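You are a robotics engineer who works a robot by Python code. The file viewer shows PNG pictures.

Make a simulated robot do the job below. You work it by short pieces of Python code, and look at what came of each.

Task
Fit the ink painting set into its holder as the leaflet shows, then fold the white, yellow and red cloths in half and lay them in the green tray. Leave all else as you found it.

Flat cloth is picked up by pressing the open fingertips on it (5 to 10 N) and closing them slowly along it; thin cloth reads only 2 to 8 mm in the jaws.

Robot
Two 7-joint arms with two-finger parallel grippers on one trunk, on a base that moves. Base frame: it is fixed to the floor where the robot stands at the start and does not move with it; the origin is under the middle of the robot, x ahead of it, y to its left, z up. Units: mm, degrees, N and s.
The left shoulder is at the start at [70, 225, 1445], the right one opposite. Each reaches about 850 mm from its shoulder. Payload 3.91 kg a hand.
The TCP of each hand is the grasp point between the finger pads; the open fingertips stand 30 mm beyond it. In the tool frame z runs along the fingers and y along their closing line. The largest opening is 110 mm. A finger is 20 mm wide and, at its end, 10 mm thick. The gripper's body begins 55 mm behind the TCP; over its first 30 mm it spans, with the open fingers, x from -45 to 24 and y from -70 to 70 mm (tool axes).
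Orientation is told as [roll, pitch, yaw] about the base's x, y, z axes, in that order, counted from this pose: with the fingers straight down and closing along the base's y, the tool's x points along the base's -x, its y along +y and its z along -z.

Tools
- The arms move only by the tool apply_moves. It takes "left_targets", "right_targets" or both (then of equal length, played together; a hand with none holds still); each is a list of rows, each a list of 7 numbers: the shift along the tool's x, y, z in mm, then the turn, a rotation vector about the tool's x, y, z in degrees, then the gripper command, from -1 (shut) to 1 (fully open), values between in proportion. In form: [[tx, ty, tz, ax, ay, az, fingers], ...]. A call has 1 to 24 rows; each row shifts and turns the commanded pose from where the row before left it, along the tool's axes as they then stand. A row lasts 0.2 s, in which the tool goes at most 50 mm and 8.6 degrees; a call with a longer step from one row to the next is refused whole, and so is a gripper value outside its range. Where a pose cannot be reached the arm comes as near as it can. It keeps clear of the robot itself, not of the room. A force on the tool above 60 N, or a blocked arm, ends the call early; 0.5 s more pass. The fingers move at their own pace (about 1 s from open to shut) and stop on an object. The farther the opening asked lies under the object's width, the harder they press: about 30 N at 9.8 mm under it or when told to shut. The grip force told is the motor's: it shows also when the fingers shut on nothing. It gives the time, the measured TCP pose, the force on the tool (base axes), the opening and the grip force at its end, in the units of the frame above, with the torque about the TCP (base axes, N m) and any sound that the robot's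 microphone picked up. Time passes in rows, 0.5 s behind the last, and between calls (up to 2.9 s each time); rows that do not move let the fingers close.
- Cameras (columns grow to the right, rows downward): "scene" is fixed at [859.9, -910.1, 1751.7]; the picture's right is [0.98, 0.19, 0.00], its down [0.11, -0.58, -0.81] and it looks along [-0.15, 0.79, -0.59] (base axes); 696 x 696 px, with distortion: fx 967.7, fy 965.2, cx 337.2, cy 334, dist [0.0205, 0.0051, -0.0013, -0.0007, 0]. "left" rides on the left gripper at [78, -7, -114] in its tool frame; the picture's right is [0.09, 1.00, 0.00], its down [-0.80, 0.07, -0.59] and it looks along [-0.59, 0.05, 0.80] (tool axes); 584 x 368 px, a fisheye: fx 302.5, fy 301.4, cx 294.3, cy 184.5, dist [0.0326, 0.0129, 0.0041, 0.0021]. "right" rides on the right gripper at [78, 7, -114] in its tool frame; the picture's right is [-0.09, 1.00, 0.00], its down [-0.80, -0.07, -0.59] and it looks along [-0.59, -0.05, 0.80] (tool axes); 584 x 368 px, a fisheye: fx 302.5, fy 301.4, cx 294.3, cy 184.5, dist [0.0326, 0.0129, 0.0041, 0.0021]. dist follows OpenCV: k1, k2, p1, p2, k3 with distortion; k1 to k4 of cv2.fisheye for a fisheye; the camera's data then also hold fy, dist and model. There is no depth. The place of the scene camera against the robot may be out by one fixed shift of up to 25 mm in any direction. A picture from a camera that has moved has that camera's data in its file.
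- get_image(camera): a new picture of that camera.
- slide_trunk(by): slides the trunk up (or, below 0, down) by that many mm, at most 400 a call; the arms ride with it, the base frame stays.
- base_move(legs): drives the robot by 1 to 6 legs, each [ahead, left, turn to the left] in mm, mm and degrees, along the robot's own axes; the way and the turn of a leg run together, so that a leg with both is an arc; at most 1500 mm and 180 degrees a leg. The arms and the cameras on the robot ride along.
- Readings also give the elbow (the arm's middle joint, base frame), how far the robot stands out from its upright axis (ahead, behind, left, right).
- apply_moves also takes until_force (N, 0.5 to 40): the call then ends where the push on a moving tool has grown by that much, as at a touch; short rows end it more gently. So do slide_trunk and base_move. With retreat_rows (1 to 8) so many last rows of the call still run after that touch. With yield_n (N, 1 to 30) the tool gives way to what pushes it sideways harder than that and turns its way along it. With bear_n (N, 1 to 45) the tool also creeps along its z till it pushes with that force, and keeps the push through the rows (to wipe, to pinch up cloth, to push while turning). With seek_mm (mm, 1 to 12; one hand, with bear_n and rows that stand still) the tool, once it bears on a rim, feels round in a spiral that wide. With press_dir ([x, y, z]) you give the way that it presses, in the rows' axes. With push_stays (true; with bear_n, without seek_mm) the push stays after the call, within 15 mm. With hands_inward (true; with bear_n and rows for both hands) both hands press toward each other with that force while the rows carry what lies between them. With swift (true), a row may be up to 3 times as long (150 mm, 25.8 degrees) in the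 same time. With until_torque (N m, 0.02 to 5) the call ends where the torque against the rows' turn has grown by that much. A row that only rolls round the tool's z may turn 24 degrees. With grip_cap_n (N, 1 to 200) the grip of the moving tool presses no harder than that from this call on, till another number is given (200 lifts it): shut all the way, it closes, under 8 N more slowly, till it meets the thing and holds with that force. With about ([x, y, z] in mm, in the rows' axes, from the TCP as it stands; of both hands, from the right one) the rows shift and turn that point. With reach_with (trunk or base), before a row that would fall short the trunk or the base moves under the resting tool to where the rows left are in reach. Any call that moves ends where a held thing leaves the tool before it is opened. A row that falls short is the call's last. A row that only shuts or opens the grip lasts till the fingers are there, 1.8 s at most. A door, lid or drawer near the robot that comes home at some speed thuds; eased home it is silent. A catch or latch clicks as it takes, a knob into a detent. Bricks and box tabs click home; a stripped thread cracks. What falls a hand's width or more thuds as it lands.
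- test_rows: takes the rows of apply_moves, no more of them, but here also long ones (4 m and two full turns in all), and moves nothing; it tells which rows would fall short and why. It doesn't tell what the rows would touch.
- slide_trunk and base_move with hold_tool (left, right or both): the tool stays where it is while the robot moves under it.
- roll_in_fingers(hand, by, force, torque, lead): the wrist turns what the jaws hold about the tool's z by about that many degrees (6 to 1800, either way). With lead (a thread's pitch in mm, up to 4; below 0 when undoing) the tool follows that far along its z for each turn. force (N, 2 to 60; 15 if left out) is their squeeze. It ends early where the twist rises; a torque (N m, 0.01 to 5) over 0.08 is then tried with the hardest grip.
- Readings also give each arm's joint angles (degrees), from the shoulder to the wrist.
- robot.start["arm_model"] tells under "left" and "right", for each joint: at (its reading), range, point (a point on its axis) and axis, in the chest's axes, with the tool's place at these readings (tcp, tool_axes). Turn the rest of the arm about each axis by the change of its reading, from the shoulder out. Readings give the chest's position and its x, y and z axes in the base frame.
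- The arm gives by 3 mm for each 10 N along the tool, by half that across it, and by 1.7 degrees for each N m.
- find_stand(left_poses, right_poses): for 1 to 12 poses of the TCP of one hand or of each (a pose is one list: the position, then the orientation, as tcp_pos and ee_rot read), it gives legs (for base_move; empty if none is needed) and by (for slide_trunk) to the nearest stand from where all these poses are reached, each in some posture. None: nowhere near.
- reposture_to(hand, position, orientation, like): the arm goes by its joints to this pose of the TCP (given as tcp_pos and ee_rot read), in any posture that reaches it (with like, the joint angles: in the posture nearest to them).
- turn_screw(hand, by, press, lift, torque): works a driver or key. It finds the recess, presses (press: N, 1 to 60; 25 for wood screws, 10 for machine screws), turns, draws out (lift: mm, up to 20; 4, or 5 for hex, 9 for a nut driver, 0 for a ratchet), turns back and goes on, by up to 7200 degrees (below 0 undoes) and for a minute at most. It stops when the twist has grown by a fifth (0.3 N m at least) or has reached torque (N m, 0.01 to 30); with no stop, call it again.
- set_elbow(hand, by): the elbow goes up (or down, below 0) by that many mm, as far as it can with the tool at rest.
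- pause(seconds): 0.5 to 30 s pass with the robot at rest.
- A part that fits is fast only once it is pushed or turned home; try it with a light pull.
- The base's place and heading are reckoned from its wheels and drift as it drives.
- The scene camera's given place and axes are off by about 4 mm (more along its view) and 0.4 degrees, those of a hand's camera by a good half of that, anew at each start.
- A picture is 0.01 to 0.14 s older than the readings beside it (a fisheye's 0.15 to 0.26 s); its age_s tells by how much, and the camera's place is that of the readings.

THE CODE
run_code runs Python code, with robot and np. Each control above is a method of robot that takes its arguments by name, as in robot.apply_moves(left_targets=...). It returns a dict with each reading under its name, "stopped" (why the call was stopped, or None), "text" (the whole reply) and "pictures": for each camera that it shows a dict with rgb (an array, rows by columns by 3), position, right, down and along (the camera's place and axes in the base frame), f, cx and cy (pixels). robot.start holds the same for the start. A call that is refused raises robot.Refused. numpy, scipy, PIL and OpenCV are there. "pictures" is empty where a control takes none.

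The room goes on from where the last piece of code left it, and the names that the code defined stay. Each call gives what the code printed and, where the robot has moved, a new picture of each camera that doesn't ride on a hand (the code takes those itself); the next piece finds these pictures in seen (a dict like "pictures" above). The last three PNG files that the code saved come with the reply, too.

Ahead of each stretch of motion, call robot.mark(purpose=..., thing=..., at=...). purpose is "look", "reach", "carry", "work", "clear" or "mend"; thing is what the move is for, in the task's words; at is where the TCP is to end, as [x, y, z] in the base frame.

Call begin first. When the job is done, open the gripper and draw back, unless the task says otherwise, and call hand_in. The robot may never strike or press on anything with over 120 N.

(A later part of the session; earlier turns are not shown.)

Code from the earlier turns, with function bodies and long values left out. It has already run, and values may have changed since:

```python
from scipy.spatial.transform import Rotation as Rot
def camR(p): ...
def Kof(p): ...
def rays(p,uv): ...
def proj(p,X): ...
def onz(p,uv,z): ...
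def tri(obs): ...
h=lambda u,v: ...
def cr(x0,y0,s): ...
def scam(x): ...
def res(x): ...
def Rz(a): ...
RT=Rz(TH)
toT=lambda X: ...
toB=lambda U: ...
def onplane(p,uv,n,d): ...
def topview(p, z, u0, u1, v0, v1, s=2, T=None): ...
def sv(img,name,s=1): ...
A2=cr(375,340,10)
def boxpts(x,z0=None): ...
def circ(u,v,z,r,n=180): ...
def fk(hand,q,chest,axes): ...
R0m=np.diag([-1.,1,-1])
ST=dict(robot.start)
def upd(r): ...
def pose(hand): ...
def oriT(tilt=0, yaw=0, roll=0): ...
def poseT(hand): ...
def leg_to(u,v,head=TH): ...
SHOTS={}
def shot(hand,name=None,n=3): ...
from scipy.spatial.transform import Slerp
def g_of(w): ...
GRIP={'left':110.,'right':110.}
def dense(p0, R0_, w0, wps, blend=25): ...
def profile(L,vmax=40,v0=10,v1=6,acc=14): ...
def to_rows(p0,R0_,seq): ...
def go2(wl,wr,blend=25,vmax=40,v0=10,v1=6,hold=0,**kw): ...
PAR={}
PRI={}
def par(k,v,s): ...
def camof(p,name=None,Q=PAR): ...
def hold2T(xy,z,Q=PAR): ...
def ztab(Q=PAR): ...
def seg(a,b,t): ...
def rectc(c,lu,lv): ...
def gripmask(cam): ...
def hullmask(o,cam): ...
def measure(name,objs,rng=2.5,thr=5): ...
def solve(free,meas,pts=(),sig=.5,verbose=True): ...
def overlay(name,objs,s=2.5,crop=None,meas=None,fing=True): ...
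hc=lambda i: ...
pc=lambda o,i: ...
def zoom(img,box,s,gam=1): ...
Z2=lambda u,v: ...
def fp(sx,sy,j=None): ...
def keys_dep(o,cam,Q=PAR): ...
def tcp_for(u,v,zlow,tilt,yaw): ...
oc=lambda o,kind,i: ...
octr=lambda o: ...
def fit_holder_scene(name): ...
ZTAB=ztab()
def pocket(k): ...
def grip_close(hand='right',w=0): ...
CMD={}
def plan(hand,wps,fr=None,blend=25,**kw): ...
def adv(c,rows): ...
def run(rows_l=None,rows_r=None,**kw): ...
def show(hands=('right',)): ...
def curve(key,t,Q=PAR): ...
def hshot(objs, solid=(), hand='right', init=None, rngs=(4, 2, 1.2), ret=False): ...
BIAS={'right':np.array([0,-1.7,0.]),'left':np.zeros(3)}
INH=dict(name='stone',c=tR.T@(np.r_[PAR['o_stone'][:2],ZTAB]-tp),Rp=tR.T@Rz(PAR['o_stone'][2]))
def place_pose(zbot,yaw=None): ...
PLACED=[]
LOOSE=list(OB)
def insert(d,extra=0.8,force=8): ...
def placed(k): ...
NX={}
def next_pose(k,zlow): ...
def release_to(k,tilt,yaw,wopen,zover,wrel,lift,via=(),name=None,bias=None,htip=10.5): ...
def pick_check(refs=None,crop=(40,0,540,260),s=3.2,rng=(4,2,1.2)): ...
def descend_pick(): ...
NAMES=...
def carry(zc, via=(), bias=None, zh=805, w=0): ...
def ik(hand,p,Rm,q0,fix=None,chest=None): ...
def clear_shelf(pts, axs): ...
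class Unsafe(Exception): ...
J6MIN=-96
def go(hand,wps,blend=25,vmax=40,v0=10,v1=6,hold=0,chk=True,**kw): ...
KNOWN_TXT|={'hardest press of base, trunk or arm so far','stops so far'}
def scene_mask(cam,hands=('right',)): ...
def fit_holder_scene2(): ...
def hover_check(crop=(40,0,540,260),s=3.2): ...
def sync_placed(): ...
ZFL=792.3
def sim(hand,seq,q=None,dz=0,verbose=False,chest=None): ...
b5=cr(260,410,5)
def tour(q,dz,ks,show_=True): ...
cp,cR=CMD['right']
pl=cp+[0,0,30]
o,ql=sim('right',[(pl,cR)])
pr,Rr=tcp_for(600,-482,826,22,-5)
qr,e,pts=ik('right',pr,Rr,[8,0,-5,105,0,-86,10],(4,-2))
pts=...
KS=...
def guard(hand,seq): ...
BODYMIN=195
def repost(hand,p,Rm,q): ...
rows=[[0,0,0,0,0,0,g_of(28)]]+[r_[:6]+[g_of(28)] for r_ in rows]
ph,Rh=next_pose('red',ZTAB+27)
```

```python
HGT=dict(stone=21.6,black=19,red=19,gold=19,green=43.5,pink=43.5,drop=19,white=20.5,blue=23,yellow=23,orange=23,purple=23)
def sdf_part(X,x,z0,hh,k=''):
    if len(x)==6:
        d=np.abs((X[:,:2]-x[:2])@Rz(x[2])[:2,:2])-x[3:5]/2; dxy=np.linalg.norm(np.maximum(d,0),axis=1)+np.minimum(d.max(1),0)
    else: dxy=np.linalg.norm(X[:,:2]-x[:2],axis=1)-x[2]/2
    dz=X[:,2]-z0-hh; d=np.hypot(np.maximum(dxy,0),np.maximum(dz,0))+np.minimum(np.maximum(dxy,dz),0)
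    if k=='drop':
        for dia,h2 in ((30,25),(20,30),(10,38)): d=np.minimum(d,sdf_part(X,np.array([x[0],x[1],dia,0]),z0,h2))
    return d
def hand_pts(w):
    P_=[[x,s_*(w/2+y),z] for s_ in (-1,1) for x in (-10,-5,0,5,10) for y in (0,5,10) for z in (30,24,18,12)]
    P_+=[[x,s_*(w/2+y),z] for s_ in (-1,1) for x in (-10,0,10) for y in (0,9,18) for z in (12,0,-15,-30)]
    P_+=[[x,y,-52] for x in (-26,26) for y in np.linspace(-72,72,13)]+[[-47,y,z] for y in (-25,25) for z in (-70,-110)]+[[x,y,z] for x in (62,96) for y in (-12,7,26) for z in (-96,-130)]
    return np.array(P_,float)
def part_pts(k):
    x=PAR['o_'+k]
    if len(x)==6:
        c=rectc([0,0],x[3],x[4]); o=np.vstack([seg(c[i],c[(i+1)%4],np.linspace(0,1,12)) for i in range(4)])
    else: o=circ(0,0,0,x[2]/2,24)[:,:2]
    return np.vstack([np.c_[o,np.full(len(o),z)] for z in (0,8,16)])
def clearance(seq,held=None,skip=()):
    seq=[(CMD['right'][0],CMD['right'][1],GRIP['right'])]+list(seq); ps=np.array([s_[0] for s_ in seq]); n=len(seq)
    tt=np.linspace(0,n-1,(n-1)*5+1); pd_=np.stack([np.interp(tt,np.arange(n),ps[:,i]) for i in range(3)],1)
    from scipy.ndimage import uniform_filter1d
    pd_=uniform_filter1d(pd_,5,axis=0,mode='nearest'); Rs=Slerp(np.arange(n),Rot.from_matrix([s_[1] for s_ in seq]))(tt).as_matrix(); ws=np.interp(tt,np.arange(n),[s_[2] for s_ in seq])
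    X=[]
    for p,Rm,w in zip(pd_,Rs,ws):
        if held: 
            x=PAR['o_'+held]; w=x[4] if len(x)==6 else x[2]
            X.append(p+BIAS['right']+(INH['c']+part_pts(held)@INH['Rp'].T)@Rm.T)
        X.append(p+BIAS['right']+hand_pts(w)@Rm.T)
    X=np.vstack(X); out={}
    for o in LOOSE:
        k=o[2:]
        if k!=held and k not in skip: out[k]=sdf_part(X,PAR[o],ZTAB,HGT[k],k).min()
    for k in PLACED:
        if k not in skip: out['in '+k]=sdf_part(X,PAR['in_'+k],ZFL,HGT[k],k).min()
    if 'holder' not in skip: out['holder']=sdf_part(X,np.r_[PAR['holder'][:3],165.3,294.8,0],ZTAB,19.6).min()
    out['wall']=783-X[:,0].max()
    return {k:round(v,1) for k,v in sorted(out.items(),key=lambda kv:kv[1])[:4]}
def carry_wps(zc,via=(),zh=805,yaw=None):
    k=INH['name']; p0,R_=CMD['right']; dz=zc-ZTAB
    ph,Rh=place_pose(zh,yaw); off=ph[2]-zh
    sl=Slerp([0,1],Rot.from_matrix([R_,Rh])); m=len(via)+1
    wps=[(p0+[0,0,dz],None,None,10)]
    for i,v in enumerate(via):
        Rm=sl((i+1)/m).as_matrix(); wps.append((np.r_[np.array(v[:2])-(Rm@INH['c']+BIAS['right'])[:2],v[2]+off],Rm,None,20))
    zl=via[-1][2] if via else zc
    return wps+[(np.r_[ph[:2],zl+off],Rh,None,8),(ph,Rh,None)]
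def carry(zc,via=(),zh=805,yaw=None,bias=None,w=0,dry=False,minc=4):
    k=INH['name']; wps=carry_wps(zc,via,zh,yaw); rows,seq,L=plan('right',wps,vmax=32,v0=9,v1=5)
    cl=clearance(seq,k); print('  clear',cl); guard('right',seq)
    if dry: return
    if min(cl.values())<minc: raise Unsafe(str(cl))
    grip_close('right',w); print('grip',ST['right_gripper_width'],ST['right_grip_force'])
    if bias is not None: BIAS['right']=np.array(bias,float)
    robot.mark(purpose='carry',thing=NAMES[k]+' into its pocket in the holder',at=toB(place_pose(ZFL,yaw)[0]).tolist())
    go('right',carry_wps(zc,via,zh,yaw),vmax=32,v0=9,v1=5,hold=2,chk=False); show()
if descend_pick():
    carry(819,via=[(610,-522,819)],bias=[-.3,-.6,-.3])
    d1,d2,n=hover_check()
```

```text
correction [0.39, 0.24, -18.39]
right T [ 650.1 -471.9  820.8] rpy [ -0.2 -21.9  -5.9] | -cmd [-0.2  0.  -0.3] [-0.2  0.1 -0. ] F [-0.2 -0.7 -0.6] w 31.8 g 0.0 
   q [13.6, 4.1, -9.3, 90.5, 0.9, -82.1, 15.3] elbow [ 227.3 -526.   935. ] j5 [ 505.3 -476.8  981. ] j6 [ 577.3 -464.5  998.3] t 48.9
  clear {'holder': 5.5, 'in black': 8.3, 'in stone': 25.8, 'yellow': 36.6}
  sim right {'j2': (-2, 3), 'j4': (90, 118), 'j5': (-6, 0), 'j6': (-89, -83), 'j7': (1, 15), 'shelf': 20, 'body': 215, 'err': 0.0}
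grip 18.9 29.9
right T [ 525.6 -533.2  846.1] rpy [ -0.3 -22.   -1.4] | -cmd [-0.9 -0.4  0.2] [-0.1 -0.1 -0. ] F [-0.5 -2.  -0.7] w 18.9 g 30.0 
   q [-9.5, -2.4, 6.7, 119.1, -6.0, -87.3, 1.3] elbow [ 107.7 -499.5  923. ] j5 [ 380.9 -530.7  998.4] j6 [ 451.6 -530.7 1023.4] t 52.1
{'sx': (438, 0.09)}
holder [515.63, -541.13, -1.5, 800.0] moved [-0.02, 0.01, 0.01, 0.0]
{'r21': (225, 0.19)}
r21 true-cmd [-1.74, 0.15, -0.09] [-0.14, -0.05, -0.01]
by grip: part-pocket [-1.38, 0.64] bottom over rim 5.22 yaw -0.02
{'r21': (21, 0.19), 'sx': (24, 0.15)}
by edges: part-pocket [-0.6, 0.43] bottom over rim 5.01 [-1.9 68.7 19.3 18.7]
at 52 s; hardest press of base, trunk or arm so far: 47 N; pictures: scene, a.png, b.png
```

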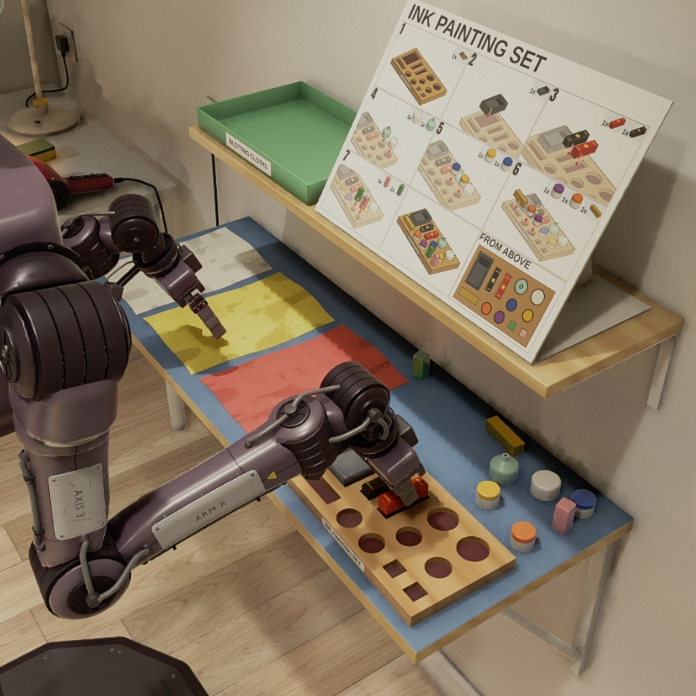

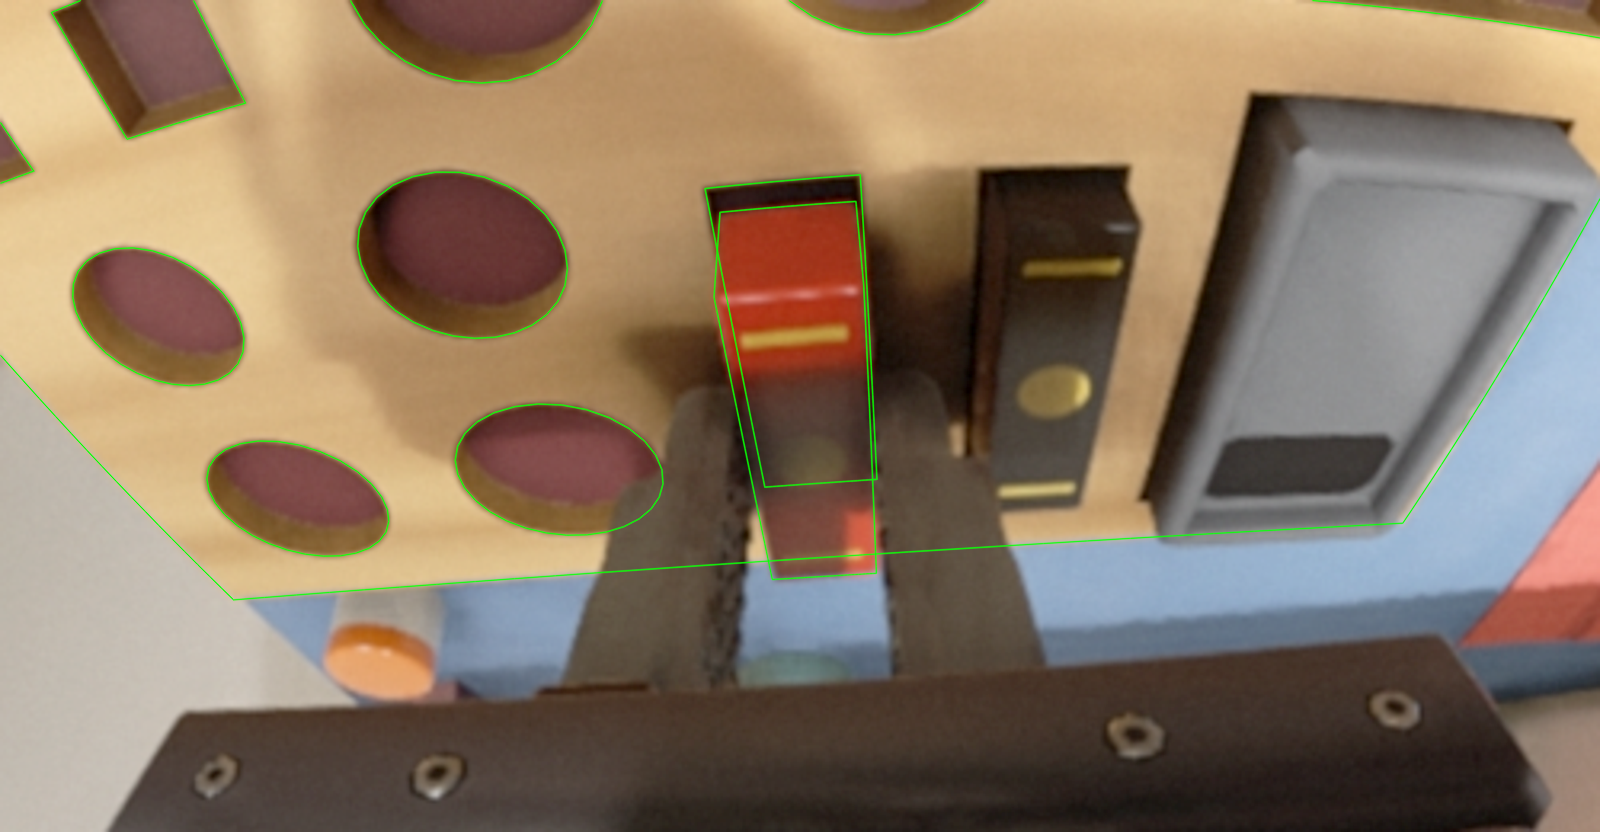

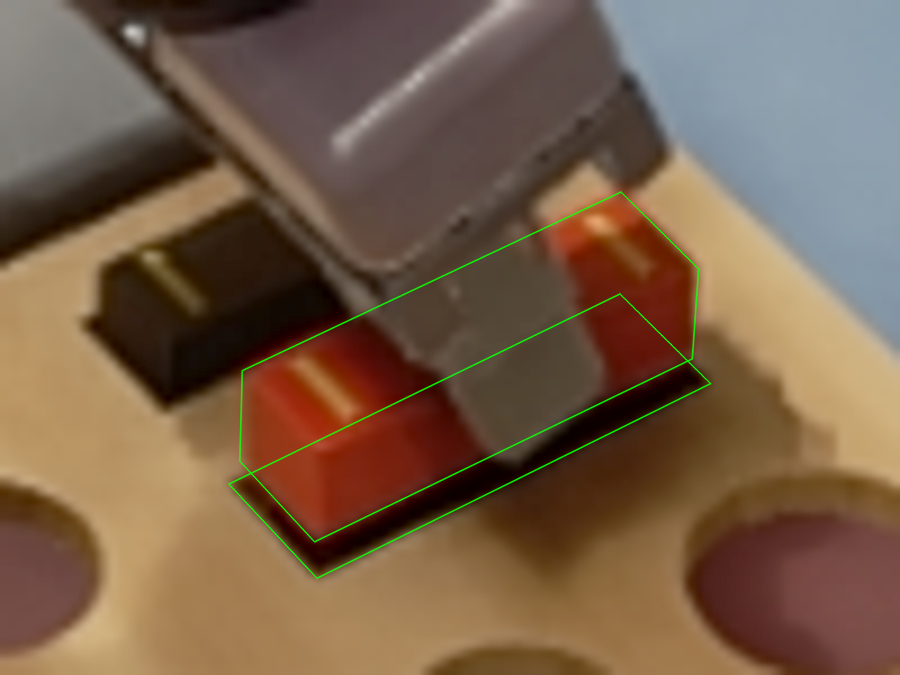

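```python
left=insert((d1+2*d2)/3,extra=0.3)
def tcp_for(u,v,zlow,tilt,yaw,xr=2):
    Rm=oriT(tilt,yaw); low=(Rm@[10,0,30])[2]; ref=Rm@[xr,0,30]
    return np.array([u-ref[0],v-ref[1],zlow-low]),Rm
def next_pose(k,zlow):
    x=PAR['o_'+k]; p,Rm=tcp_for(x[0],x[1],zlow,NX['tilt'],NX['yaw'],NX.get('xr',2)); return p-BIAS['right'],Rm
def release_to(k,tilt,yaw,wopen,zover,wrel,ztip,via=(),bias=None,htip=9.,xr=2,dry=False,minc=2.5):
    # open, rise till the fingertips are at ztip, go by the via points (u, v, tip z) to above the next part
    old=INH['name']; 
    if old not in PLACED: placed(old)
    NX.update(k=k,tilt=tilt,yaw=yaw,htip=htip,xr=xr); b0=BIAS['right'].copy()
    if bias is not None: BIAS['right']=np.array(bias,float)
    p0,R_=CMD['right']; ph,Rh=next_pose(k,ZTAB+zover); pg,_=next_pose(k,ZTAB+htip)
    low=lambda Rm:(Rm@[10,0,30])[2]; sl=Slerp([0,1],Rot.from_matrix([R_,Rh])); m=len(via)+1
    wps=[(np.r_[p0[:2],ztip-low(R_)],None,wrel,10)]; zl=ztip
    for i,v in enumerate(via):
        Rm=sl((i+1)/m).as_matrix(); wps.append((np.r_[np.array(v[:2])-(Rm@[2,0,30])[:2],v[2]-low(Rm)],Rm,wopen,25)); zl=v[2]
    wps+=[(np.r_[ph[:2],max(zl-low(Rh),ph[2]+2)],Rh,wopen,12),(ph,Rh,wopen)]
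    g0=GRIP['right']; GRIP['right']=wrel; rows,seq,L=plan('right',wps,vmax=36,v0=10,v1=6)
    b1=BIAS['right']; BIAS['right']=b0; cl=clearance(seq,skip=('holder',)); BIAS['right']=b1
    c0=CMD['right']; CMD['right']=(ph,Rh); GRIP['right']=wopen; cl2=clearance([(pg,Rh,wopen)]*2); CMD['right']=c0; GRIP['right']=g0
    print('  clear',cl,'down',cl2); guard('right',seq+[(pg,Rh)])
    if dry: BIAS['right']=b0; return
    if min(cl.values())<minc or min(cl2.values())<minc: raise Unsafe('clearance')
    robot.mark(purpose='clear',thing=NAMES[old],at=toB(wps[0][0]).tolist())
    grip_close('right',wrel); INH.clear()
    robot.mark(purpose='reach',thing=NAMES[k],at=toB(pg).tolist())
    go('right',wps,vmax=36,v0=10,v1=6,hold=2,chk=False); show()
release_to('drop',22,-8,49,28,28,826,via=[(620,-545,824)],bias=[-.6,-1.2,-.3],htip=8.6,xr=4,dry=True)
```

```text
right T [ 526.4 -534.   833.4] rpy [ -0.3 -22.   -1.4] | -cmd [-0.9 -0.8  0.7] [-0.1 -0.1 -0. ] F [-1.4 -0.5  2.4] w 18.9 g 30.0 
   q [-10.0, -2.3, 6.8, 117.4, -5.9, -85.1, 1.3] elbow [ 104.8 -500.8  923. ] j5 [ 381.  -531.6  988.2] j6 [ 452.6 -531.8 1010.4] t 53.1
bottom over pocket floor 0.44
  clear {'in red': 4.1, 'in black': 6.0, 'drop': 10.1, 'white': 18.2} down {'drop': 4.6, 'white': 7.2, 'gold': 19.3, 'yellow': 21.2}
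  sim right {'j2': (-2, 3), 'j4': (79, 118), 'j5': (-5, -1), 'j6': (-89, -78), 'j7': (1, 6), 'shelf': 26, 'body': 216, 'err': 0.0}
at 53 s; hardest press of base, trunk or arm so far: 47 N; pictures: scene
```

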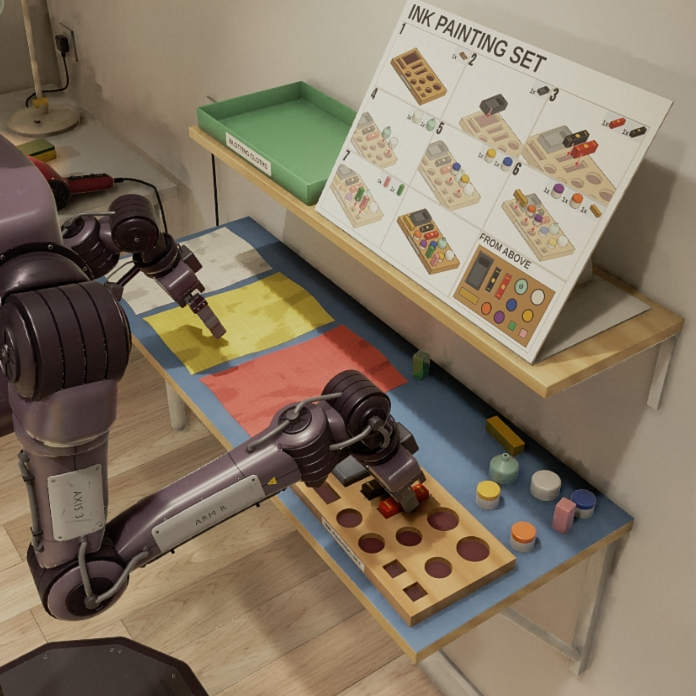

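```python
release_to('drop',22,-8,49,28,28,826,via=[(620,-545,824)],bias=[-.6,-1.2,-.3],htip=8.6,xr=4)
n=pick_check()
```

```text
clear {'in red': 4.1, 'in black': 6.0, 'drop': 10.1, 'white': 18.2} down {'drop': 4.6, 'white': 7.2, 'gold': 19.3, 'yellow': 21.2}
  sim right {'j2': (-2, 3), 'j4': (79, 118), 'j5': (-5, -1), 'j6': (-89, -78), 'j7': (1, 6), 'shelf': 26, 'body': 216, 'err': 0.0}
right T [ 691.3 -553.4  840.2] rpy [ -0.2 -21.9  -7.7] | -cmd [ 0.3 -0.7 -0.1] [-0.2  0.1  0.2] F [1.1 1.3 0.5] w 48.9 g 0.2 
   q [21.1, 3.7, 3.1, 82.9, -1.4, -82.2, 6.5] elbow [ 264.8 -527.5  950. ] j5 [ 545.6 -542.   999.6] j6 [ 618.4 -543.4 1017.9] t 56.8
{'r22': (187, 0.31)}
r22 true-cmd [-1.71, 0.08, -0.06] [-0.35, 0.17, 0.11]
{'r22': (22, 0.21)}
drop [698.17, -554.76, 40.0, 18.4] changed [0.32, 0.22, 0.07, 0.0]
at 57 s; hardest press of base, trunk or arm so far: 47 N; pictures: scene, a.png
```

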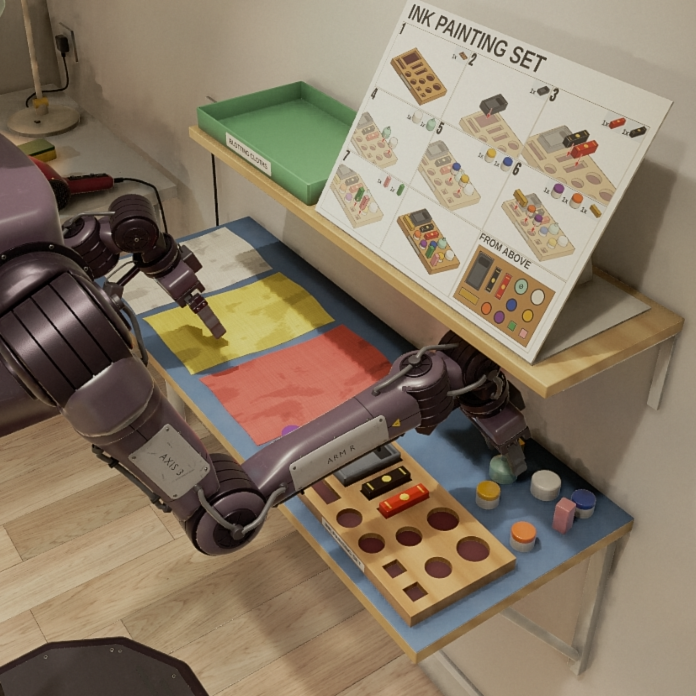

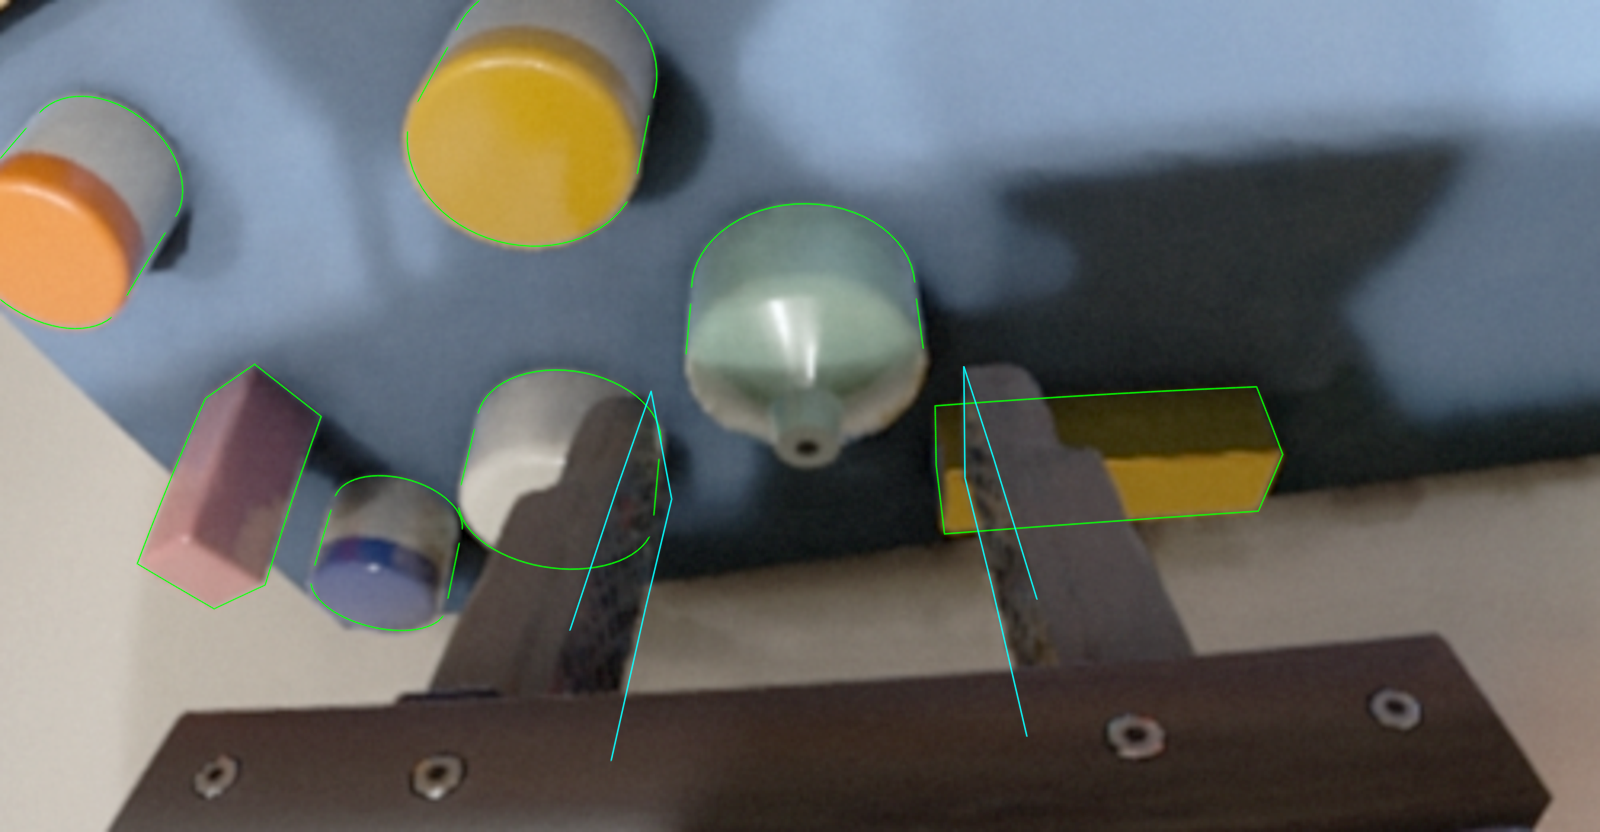

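```python
if descend_pick():
    carry(817,yaw=-10,bias=[-1.2,-.1,-.2])
    d1,d2,n=hover_check()
```

```text
correction [1.51, -0.91, -19.62]
right T [ 692.2 -553.4  820.1] rpy [ -0.2 -21.9  -7.7] | -cmd [-0.3  0.3 -0.6] [-0.2  0.1  0.2] F [-0.6  0.   0.2] w 48.9 g 0.0 
   q [20.6, 3.7, 2.9, 80.3, -1.3, -79.1, 6.5] elbow [ 262.  -527.4  949. ] j5 [ 545.6 -541.5  983.2] j6 [ 619.3 -543.   997.5] t 58.1
  clear {'holder': 5.5, 'white': 10.5, 'in red': 11.8, 'yellow': 12.7}
  sim right {'j2': (0, 3), 'j4': (80, 112), 'j5': (-3, -1), 'j6': (-89, -80), 'j7': (2, 6), 'shelf': 24, 'body': 228, 'err': 0.0}
grip 37.5 29.9
right T [ 554.9 -584.4  845.4] rpy [ -0.6 -21.8  -9.6] | -cmd [0.1 0.1 0. ] [-0.2  0.1  0.2] F [-0.6  0.8 -0.4] w 37.5 g 29.8 
   q [-2.9, 0.0, 11.3, 112.4, -3.1, -87.6, 2.6] elbow [ 142.  -513.6  921. ] j5 [ 412.8 -562.3  997.5] j6 [ 483.  -570.6 1022.6] t 61.8
{'sx': (358, 0.1)}
holder [515.71, -541.11, -1.55, 800.0] moved [0.09, 0.01, -0.04, 0.0]
{'r23': (132, 0.26)}
r23 true-cmd [-1.5, 0.72, -0.55] [-0.13, 0.12, 0.17]
by grip: part-pocket [-0.43, 0.77] bottom over rim 4.64 yaw 
{'r23': (13, 0.06), 'sx': (11, 0.32)}
by edges: part-pocket [-0.8, 0.61] bottom over rim 5.12 [40.  18.4]
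at 62 s; hardest press of base, trunk or arm so far: 47 N; pictures: scene, a.png, b.png
```

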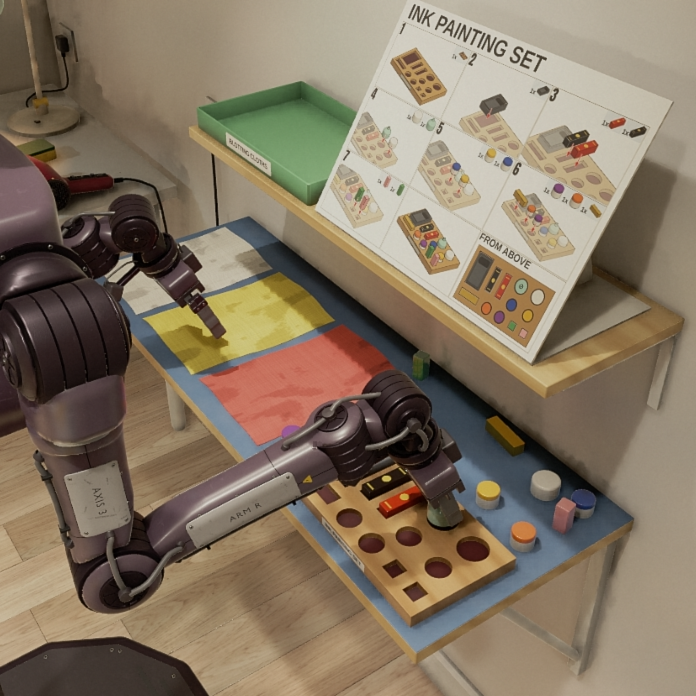

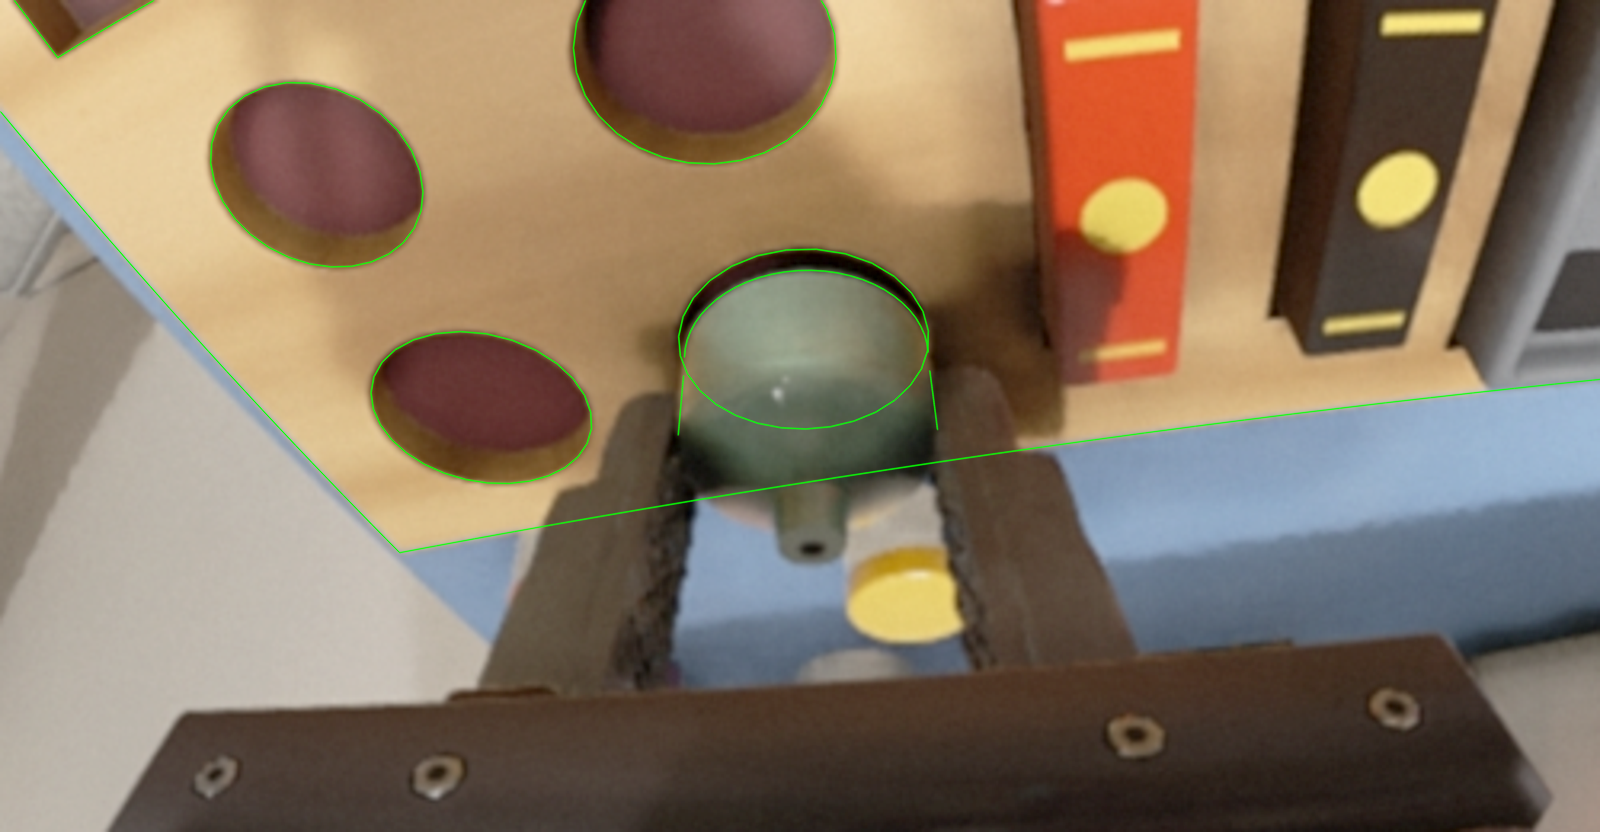

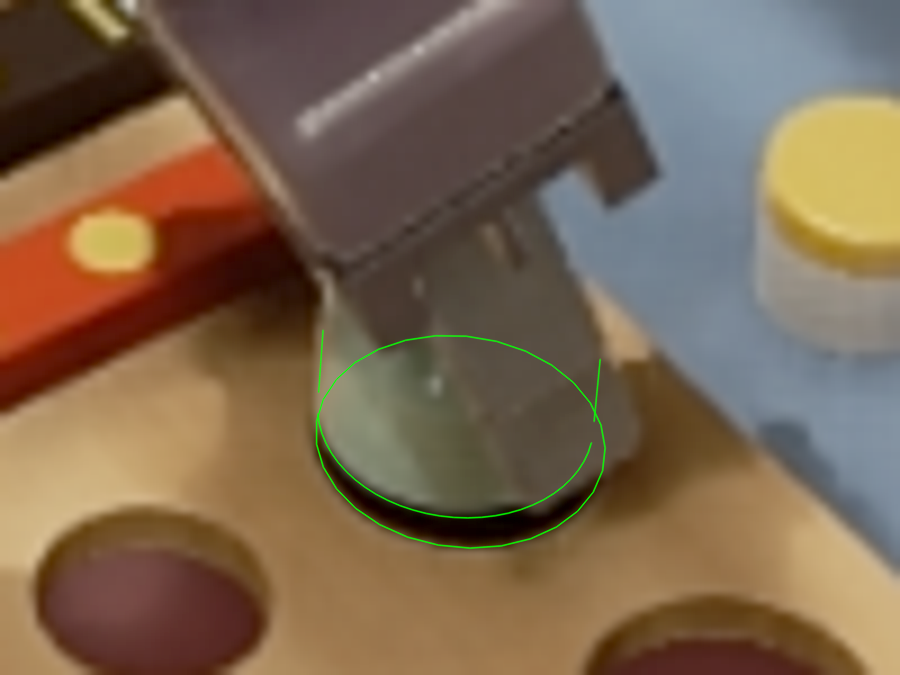

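```python
c32=cr(40,0,3.2)
X,e=tri([(camof(SHOTS['s0']),A2(1308,1153)),(camof(SHOTS['r22'],'r22'),c32(806,446))]); print('spout on table',toT(X)-np.r_[PAR['o_drop'][:2],ZTAB],e)
hs=toT(X)[2]-ZTAB
print('spout now',toT(onz(camof(SHOTS[n],n),c32(812,548),PAR['hz'][0]+hs))[0][:2]-PAR['o_h_drop'][:2])
```

```text
spout on table [-0.1 -0.  36.4] [0.1 0.1]
spout now [0.8 0.1]
at 62 s; hardest press of base, trunk or arm so far: 47 N; pictures: none, as the robot has not moved
```

```python
left=insert((d1+d2)/2,extra=0.3)
assert left<2.5
release_to('white',22,-14,48,28,48,832,via=[(640,-596,828)],bias=[-1.3,-.2,-.3],htip=8.6,xr=4,dry=True)
release_to('white',22,-14,48,28,48,832,via=[(640,-596,828)],bias=[-1.3,-.2,-.3],htip=8.6,xr=4)
n=pick_check()
```

```text
right T [ 555.7 -585.3  833.5] rpy [ -0.6 -21.9  -9.6] | -cmd [ 0.3 -0.1  0.8] [-0.2  0.   0.2] F [ 0.1 -0.2  1.1] w 37.5 g 29.8 
   q [-3.3, -0.1, 11.4, 110.9, -3.1, -85.6, 2.5] elbow [ 139.9 -512.9  921. ] j5 [ 412.8 -562.8  988.4] j6 [ 483.9 -571.4 1011. ] t 62.9
bottom over pocket floor 0.47
  clear {'in drop': 3.7, 'in red': 6.8, 'white': 9.0, 'pink': 13.4} down {'white': 4.3, 'blue': 4.6, 'pink': 12.2, 'gold': 35.2}
  sim right {'j2': (0, 6), 'j4': (70, 112), 'j5': (-3, 0), 'j6': (-90, -76), 'j7': (2, 6), 'shelf': 22, 'body': 229, 'err': 0.0}
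  clear {'in drop': 3.7, 'in red': 6.8, 'white': 9.0, 'pink': 13.4} down {'white': 4.3, 'blue': 4.6, 'pink': 12.2, 'gold': 35.2}
  sim right {'j2': (0, 6), 'j4': (70, 112), 'j5': (-3, 0), 'j6': (-90, -76), 'j7': (2, 6), 'shelf': 22, 'body': 229, 'err': 0.0}
right T [ 717.9 -610.1  839.4] rpy [ -0.1 -21.9 -13.8] | -cmd [ 0.7 -0.5 -0.9] [-0.1  0.1  0.2] F [-0.1 -0.8 -0.1] w 47.4 g 0.1 
   q [27.2, 6.4, 7.2, 73.6, -0.2, -79.4, 6.2] elbow [ 292.  -542.9  966. ] j5 [ 573.2 -582.9 1001.9] j6 [ 646.2 -592.6 1016.7] t 65.9
{'r24': (161, 0.23)}
r24 true-cmd [-2.45, 0.41, -0.44] [-0.08, 0.12, 0.19]
{'r24': (36, 0.2)}
white [723.16, -611.49, 39.52, 21.07] changed [-0.02, 0.12, 0.08, -0.02]
at 66 s; hardest press of base, trunk or arm so far: 47 N; pictures: scene, a.png
```

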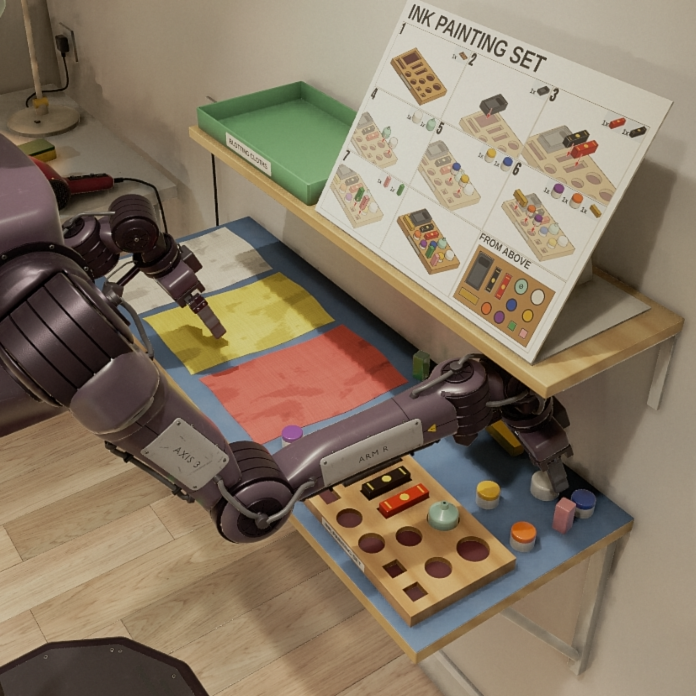

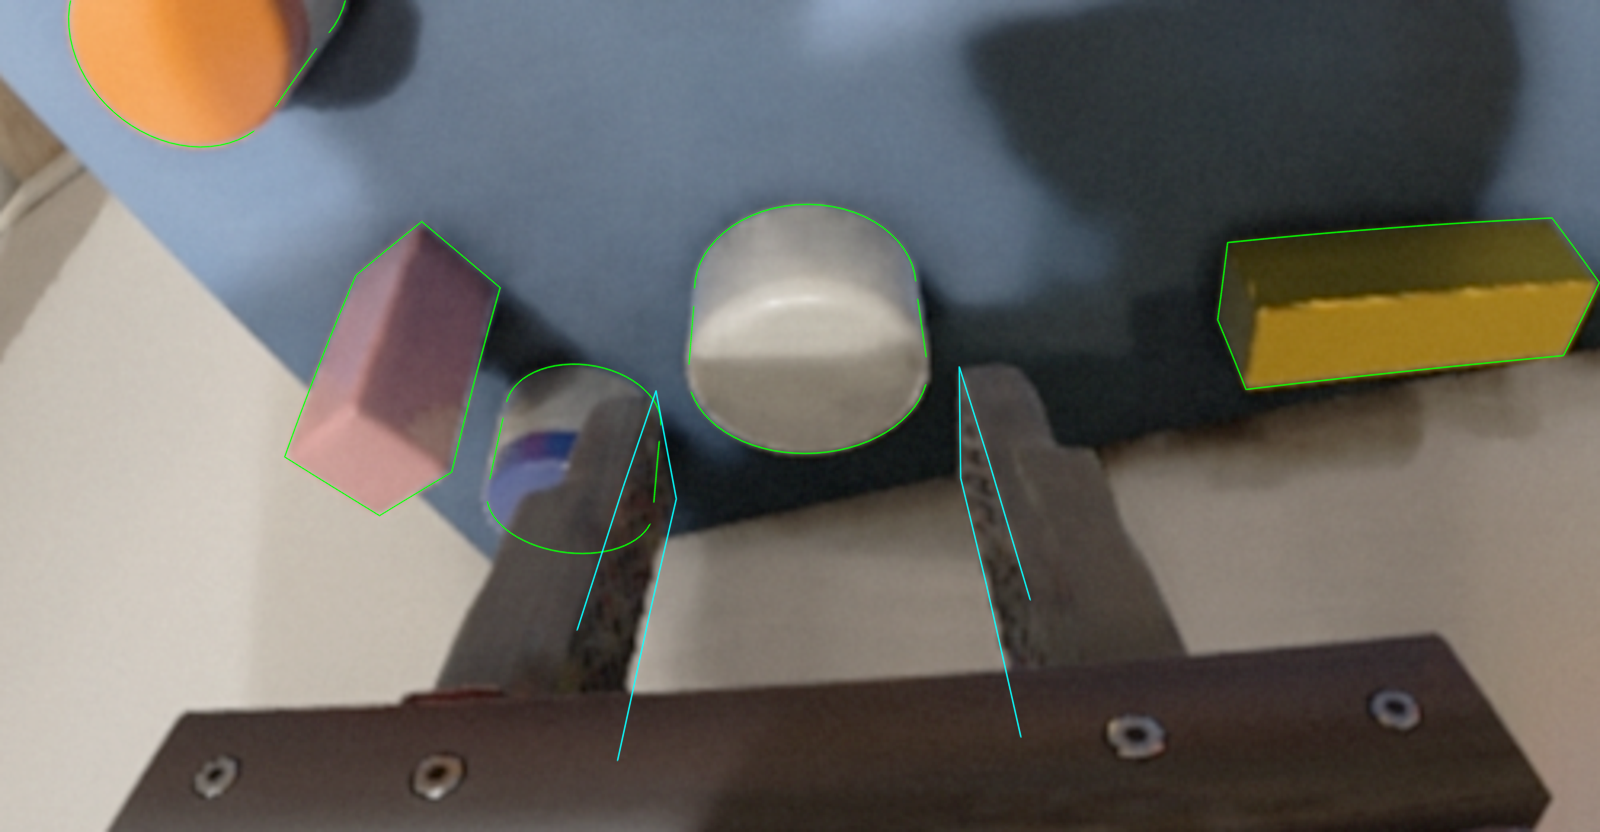

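```python
if descend_pick():
    carry(817,via=[(670,-614,817),(610,-646,817)],yaw=-14,bias=[-1.7,.9,-.3])
    d1,d2,n=hover_check()
```

```text
correction [1.19, -0.49, -19.24]
right T [ 719.2 -610.4  820.7] rpy [ -0.1 -21.9 -13.8] | -cmd [ 0.9 -0.4 -0.4] [-0.1  0.1  0.2] F [-0.  -0.1 -0.6] w 47.4 g 0.0 
   q [27.1, 6.4, 7.1, 70.8, -0.1, -76.5, 6.3] elbow [ 292.  -542.9  966. ] j5 [ 574.2 -583.2  987.3] j6 [ 647.7 -593.2  998.3] t 67.3
  clear {'holder': 5.5, 'blue': 7.8, 'in drop': 11.7, 'orange': 13.5}
  sim right {'j2': (-2, 6), 'j4': (71, 109), 'j5': (-5, 0), 'j6': (-89, -77), 'j7': (-2, 6), 'shelf': 24, 'body': 222, 'err': 0.0}
grip 38.7 30.1
right T [ 554.2 -647.2  845.2] rpy [ -0.1 -21.7 -13.9] | -cmd [ 0.3 -0.4 -0.3] [0.1 0.2 0.1] F [ 0.4  1.  -0.8] w 38.7 g 29.5 
   q [1.0, -2.6, 22.8, 109.5, -5.3, -87.7, -3.0] elbow [ 161.3 -503.4  922. ] j5 [ 415.4 -609.5  997.7] j6 [ 483.  -630.3 1022.8] t 71.4
{'sx': (272, 0.11)}
holder [515.83, -541.14, -1.61, 800.0] moved [0.11, -0.03, -0.06, 0.0]
{'r25': (81, 0.13)}
r25 true-cmd [-1.56, 1.16, 0.28] [0.06, 0.03, 0.03]
by grip: part-pocket [0.12, 0.38] bottom over rim 5.58 yaw 
{'r25': (21, 0.25), 'sx': (10, 0.04)}
by edges: part-pocket [-0.95, 0.27] bottom over rim 5.37 [39.6 21.1]
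at 71 s; hardest press of base, trunk or arm so far: 47 N; pictures: scene, a.png, b.png
```

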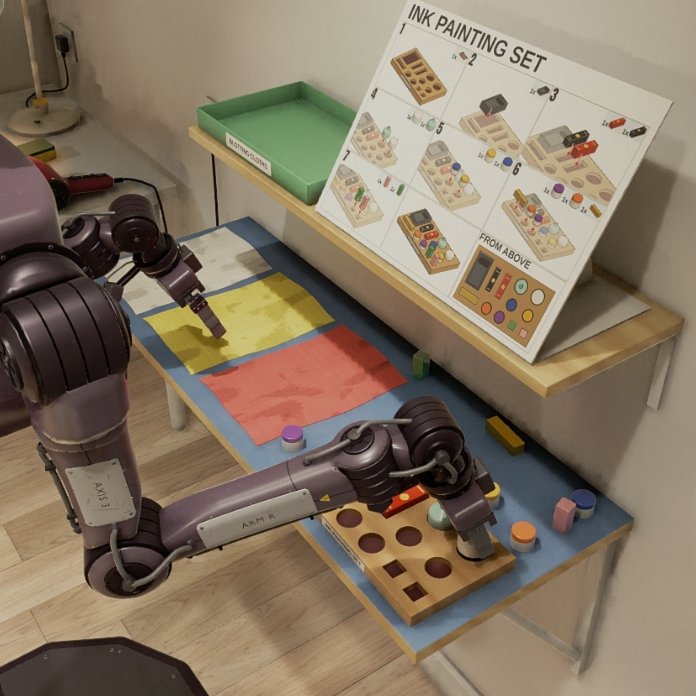

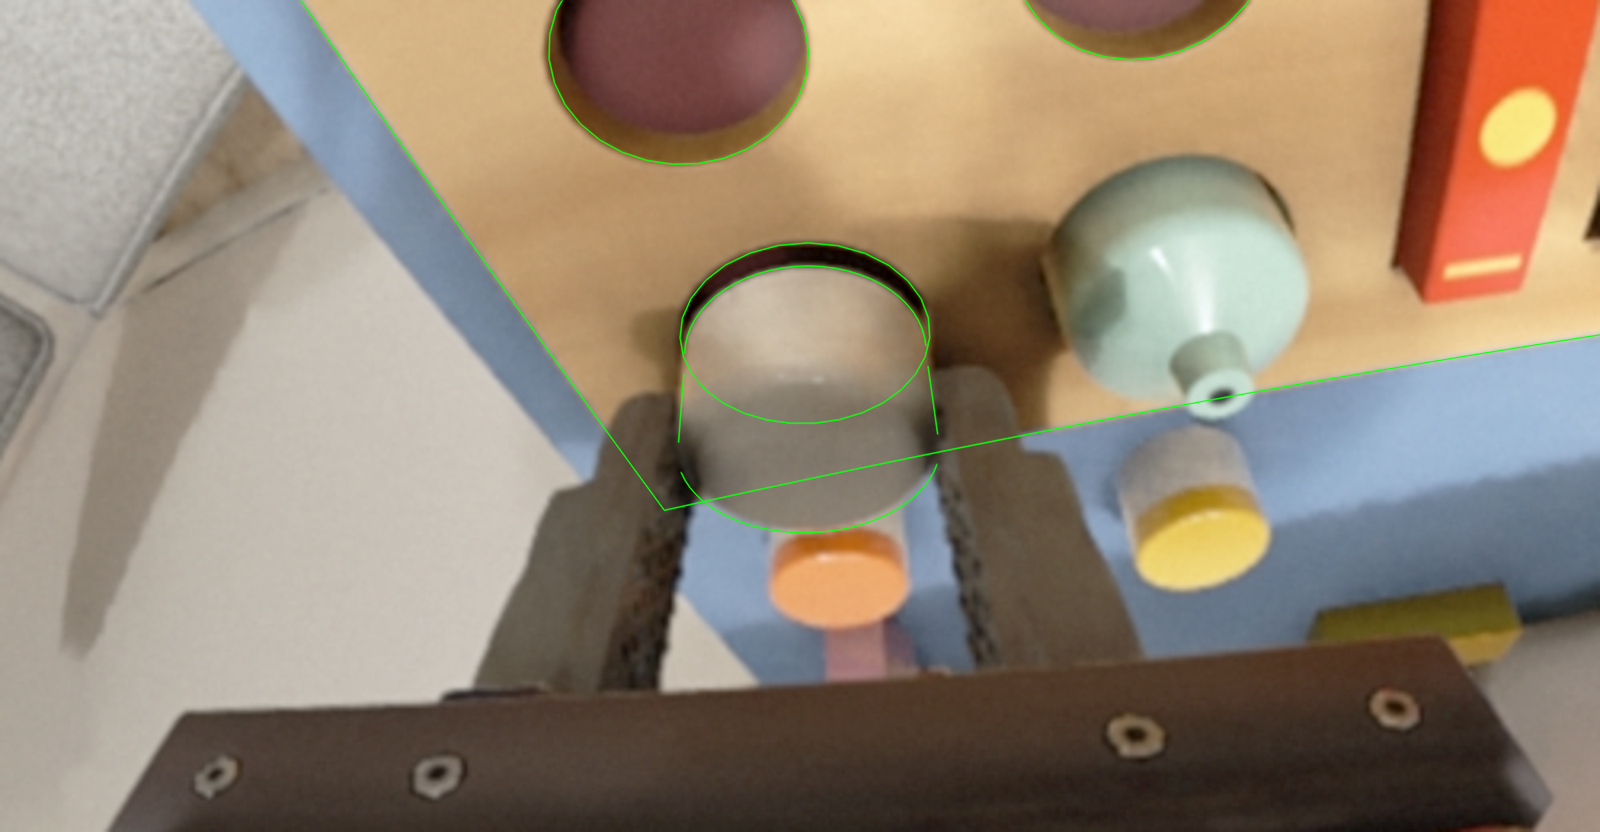

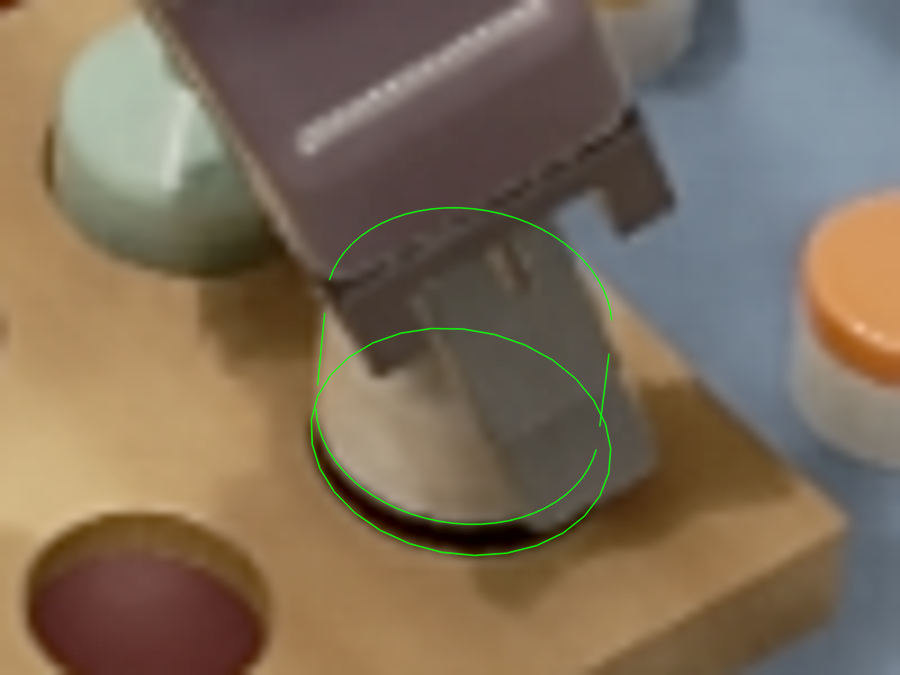

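```python
left=insert((d1+2*d2)/3,extra=0.3)
assert left<2.5
release_to('yellow',22,-12,42,30,48,826,via=[(608,-632,826)],bias=[-1.5,.3,-.2],htip=9,xr=3)
n=pick_check(LOOSE+['holder'])
```

```text
right T [ 555.  -647.7  833.3] rpy [ -0.1 -21.8 -13.9] | -cmd [ 0.6 -0.6  1.4] [0.  0.1 0.1] F [-1.3 -1.   3.9] w 38.7 g 29.6 
   q [0.6, -2.6, 22.7, 107.9, -5.2, -85.6, -3.0] elbow [ 158.6 -503.3  922. ] j5 [ 415.6 -609.4  988.3] j6 [ 483.9 -630.4 1011. ] t 72.7
bottom over pocket floor 1.1
  clear {'in white': 3.2, 'in drop': 3.3, 'yellow': 9.9, 'orange': 28.8} down {'yellow': 5.2, 'holder': 27.8, 'orange': 31.1, 'in drop': 37.6}
  sim right {'j2': (-2, 3), 'j4': (91, 108), 'j5': (-5, 0), 'j6': (-89, -81), 'j7': (-2, 7), 'shelf': 24, 'body': 222, 'err': 0.0}
right T [ 638.6 -579.5  842. ] rpy [  0.  -21.9 -11.9] | -cmd [ 0.8 -0.3 -0.2] [0.  0.1 0.1] F [-0.1 -1.1  0.5] w 42.6 g 0.1 
   q [11.7, 3.8, 6.8, 95.1, -0.7, -85.2, 6.8] elbow [ 218.8 -530.1  933. ] j5 [ 494.9 -559.4  997.5] j6 [ 566.4 -565.5 1019.6] t 75.5
{'r26': (151, 0.19)}
r26 true-cmd [-1.27, 0.45, 0.04] [0.07, 0.44, -0.04]
{'r26': (36, 0.43)}
yellow [644.85, -580.81, 31.63, 22.87] changed [0.25, -0.09, 0.1, 0.06]
at 76 s; hardest press of base, trunk or arm so far: 47 N; pictures: scene, a.png
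```

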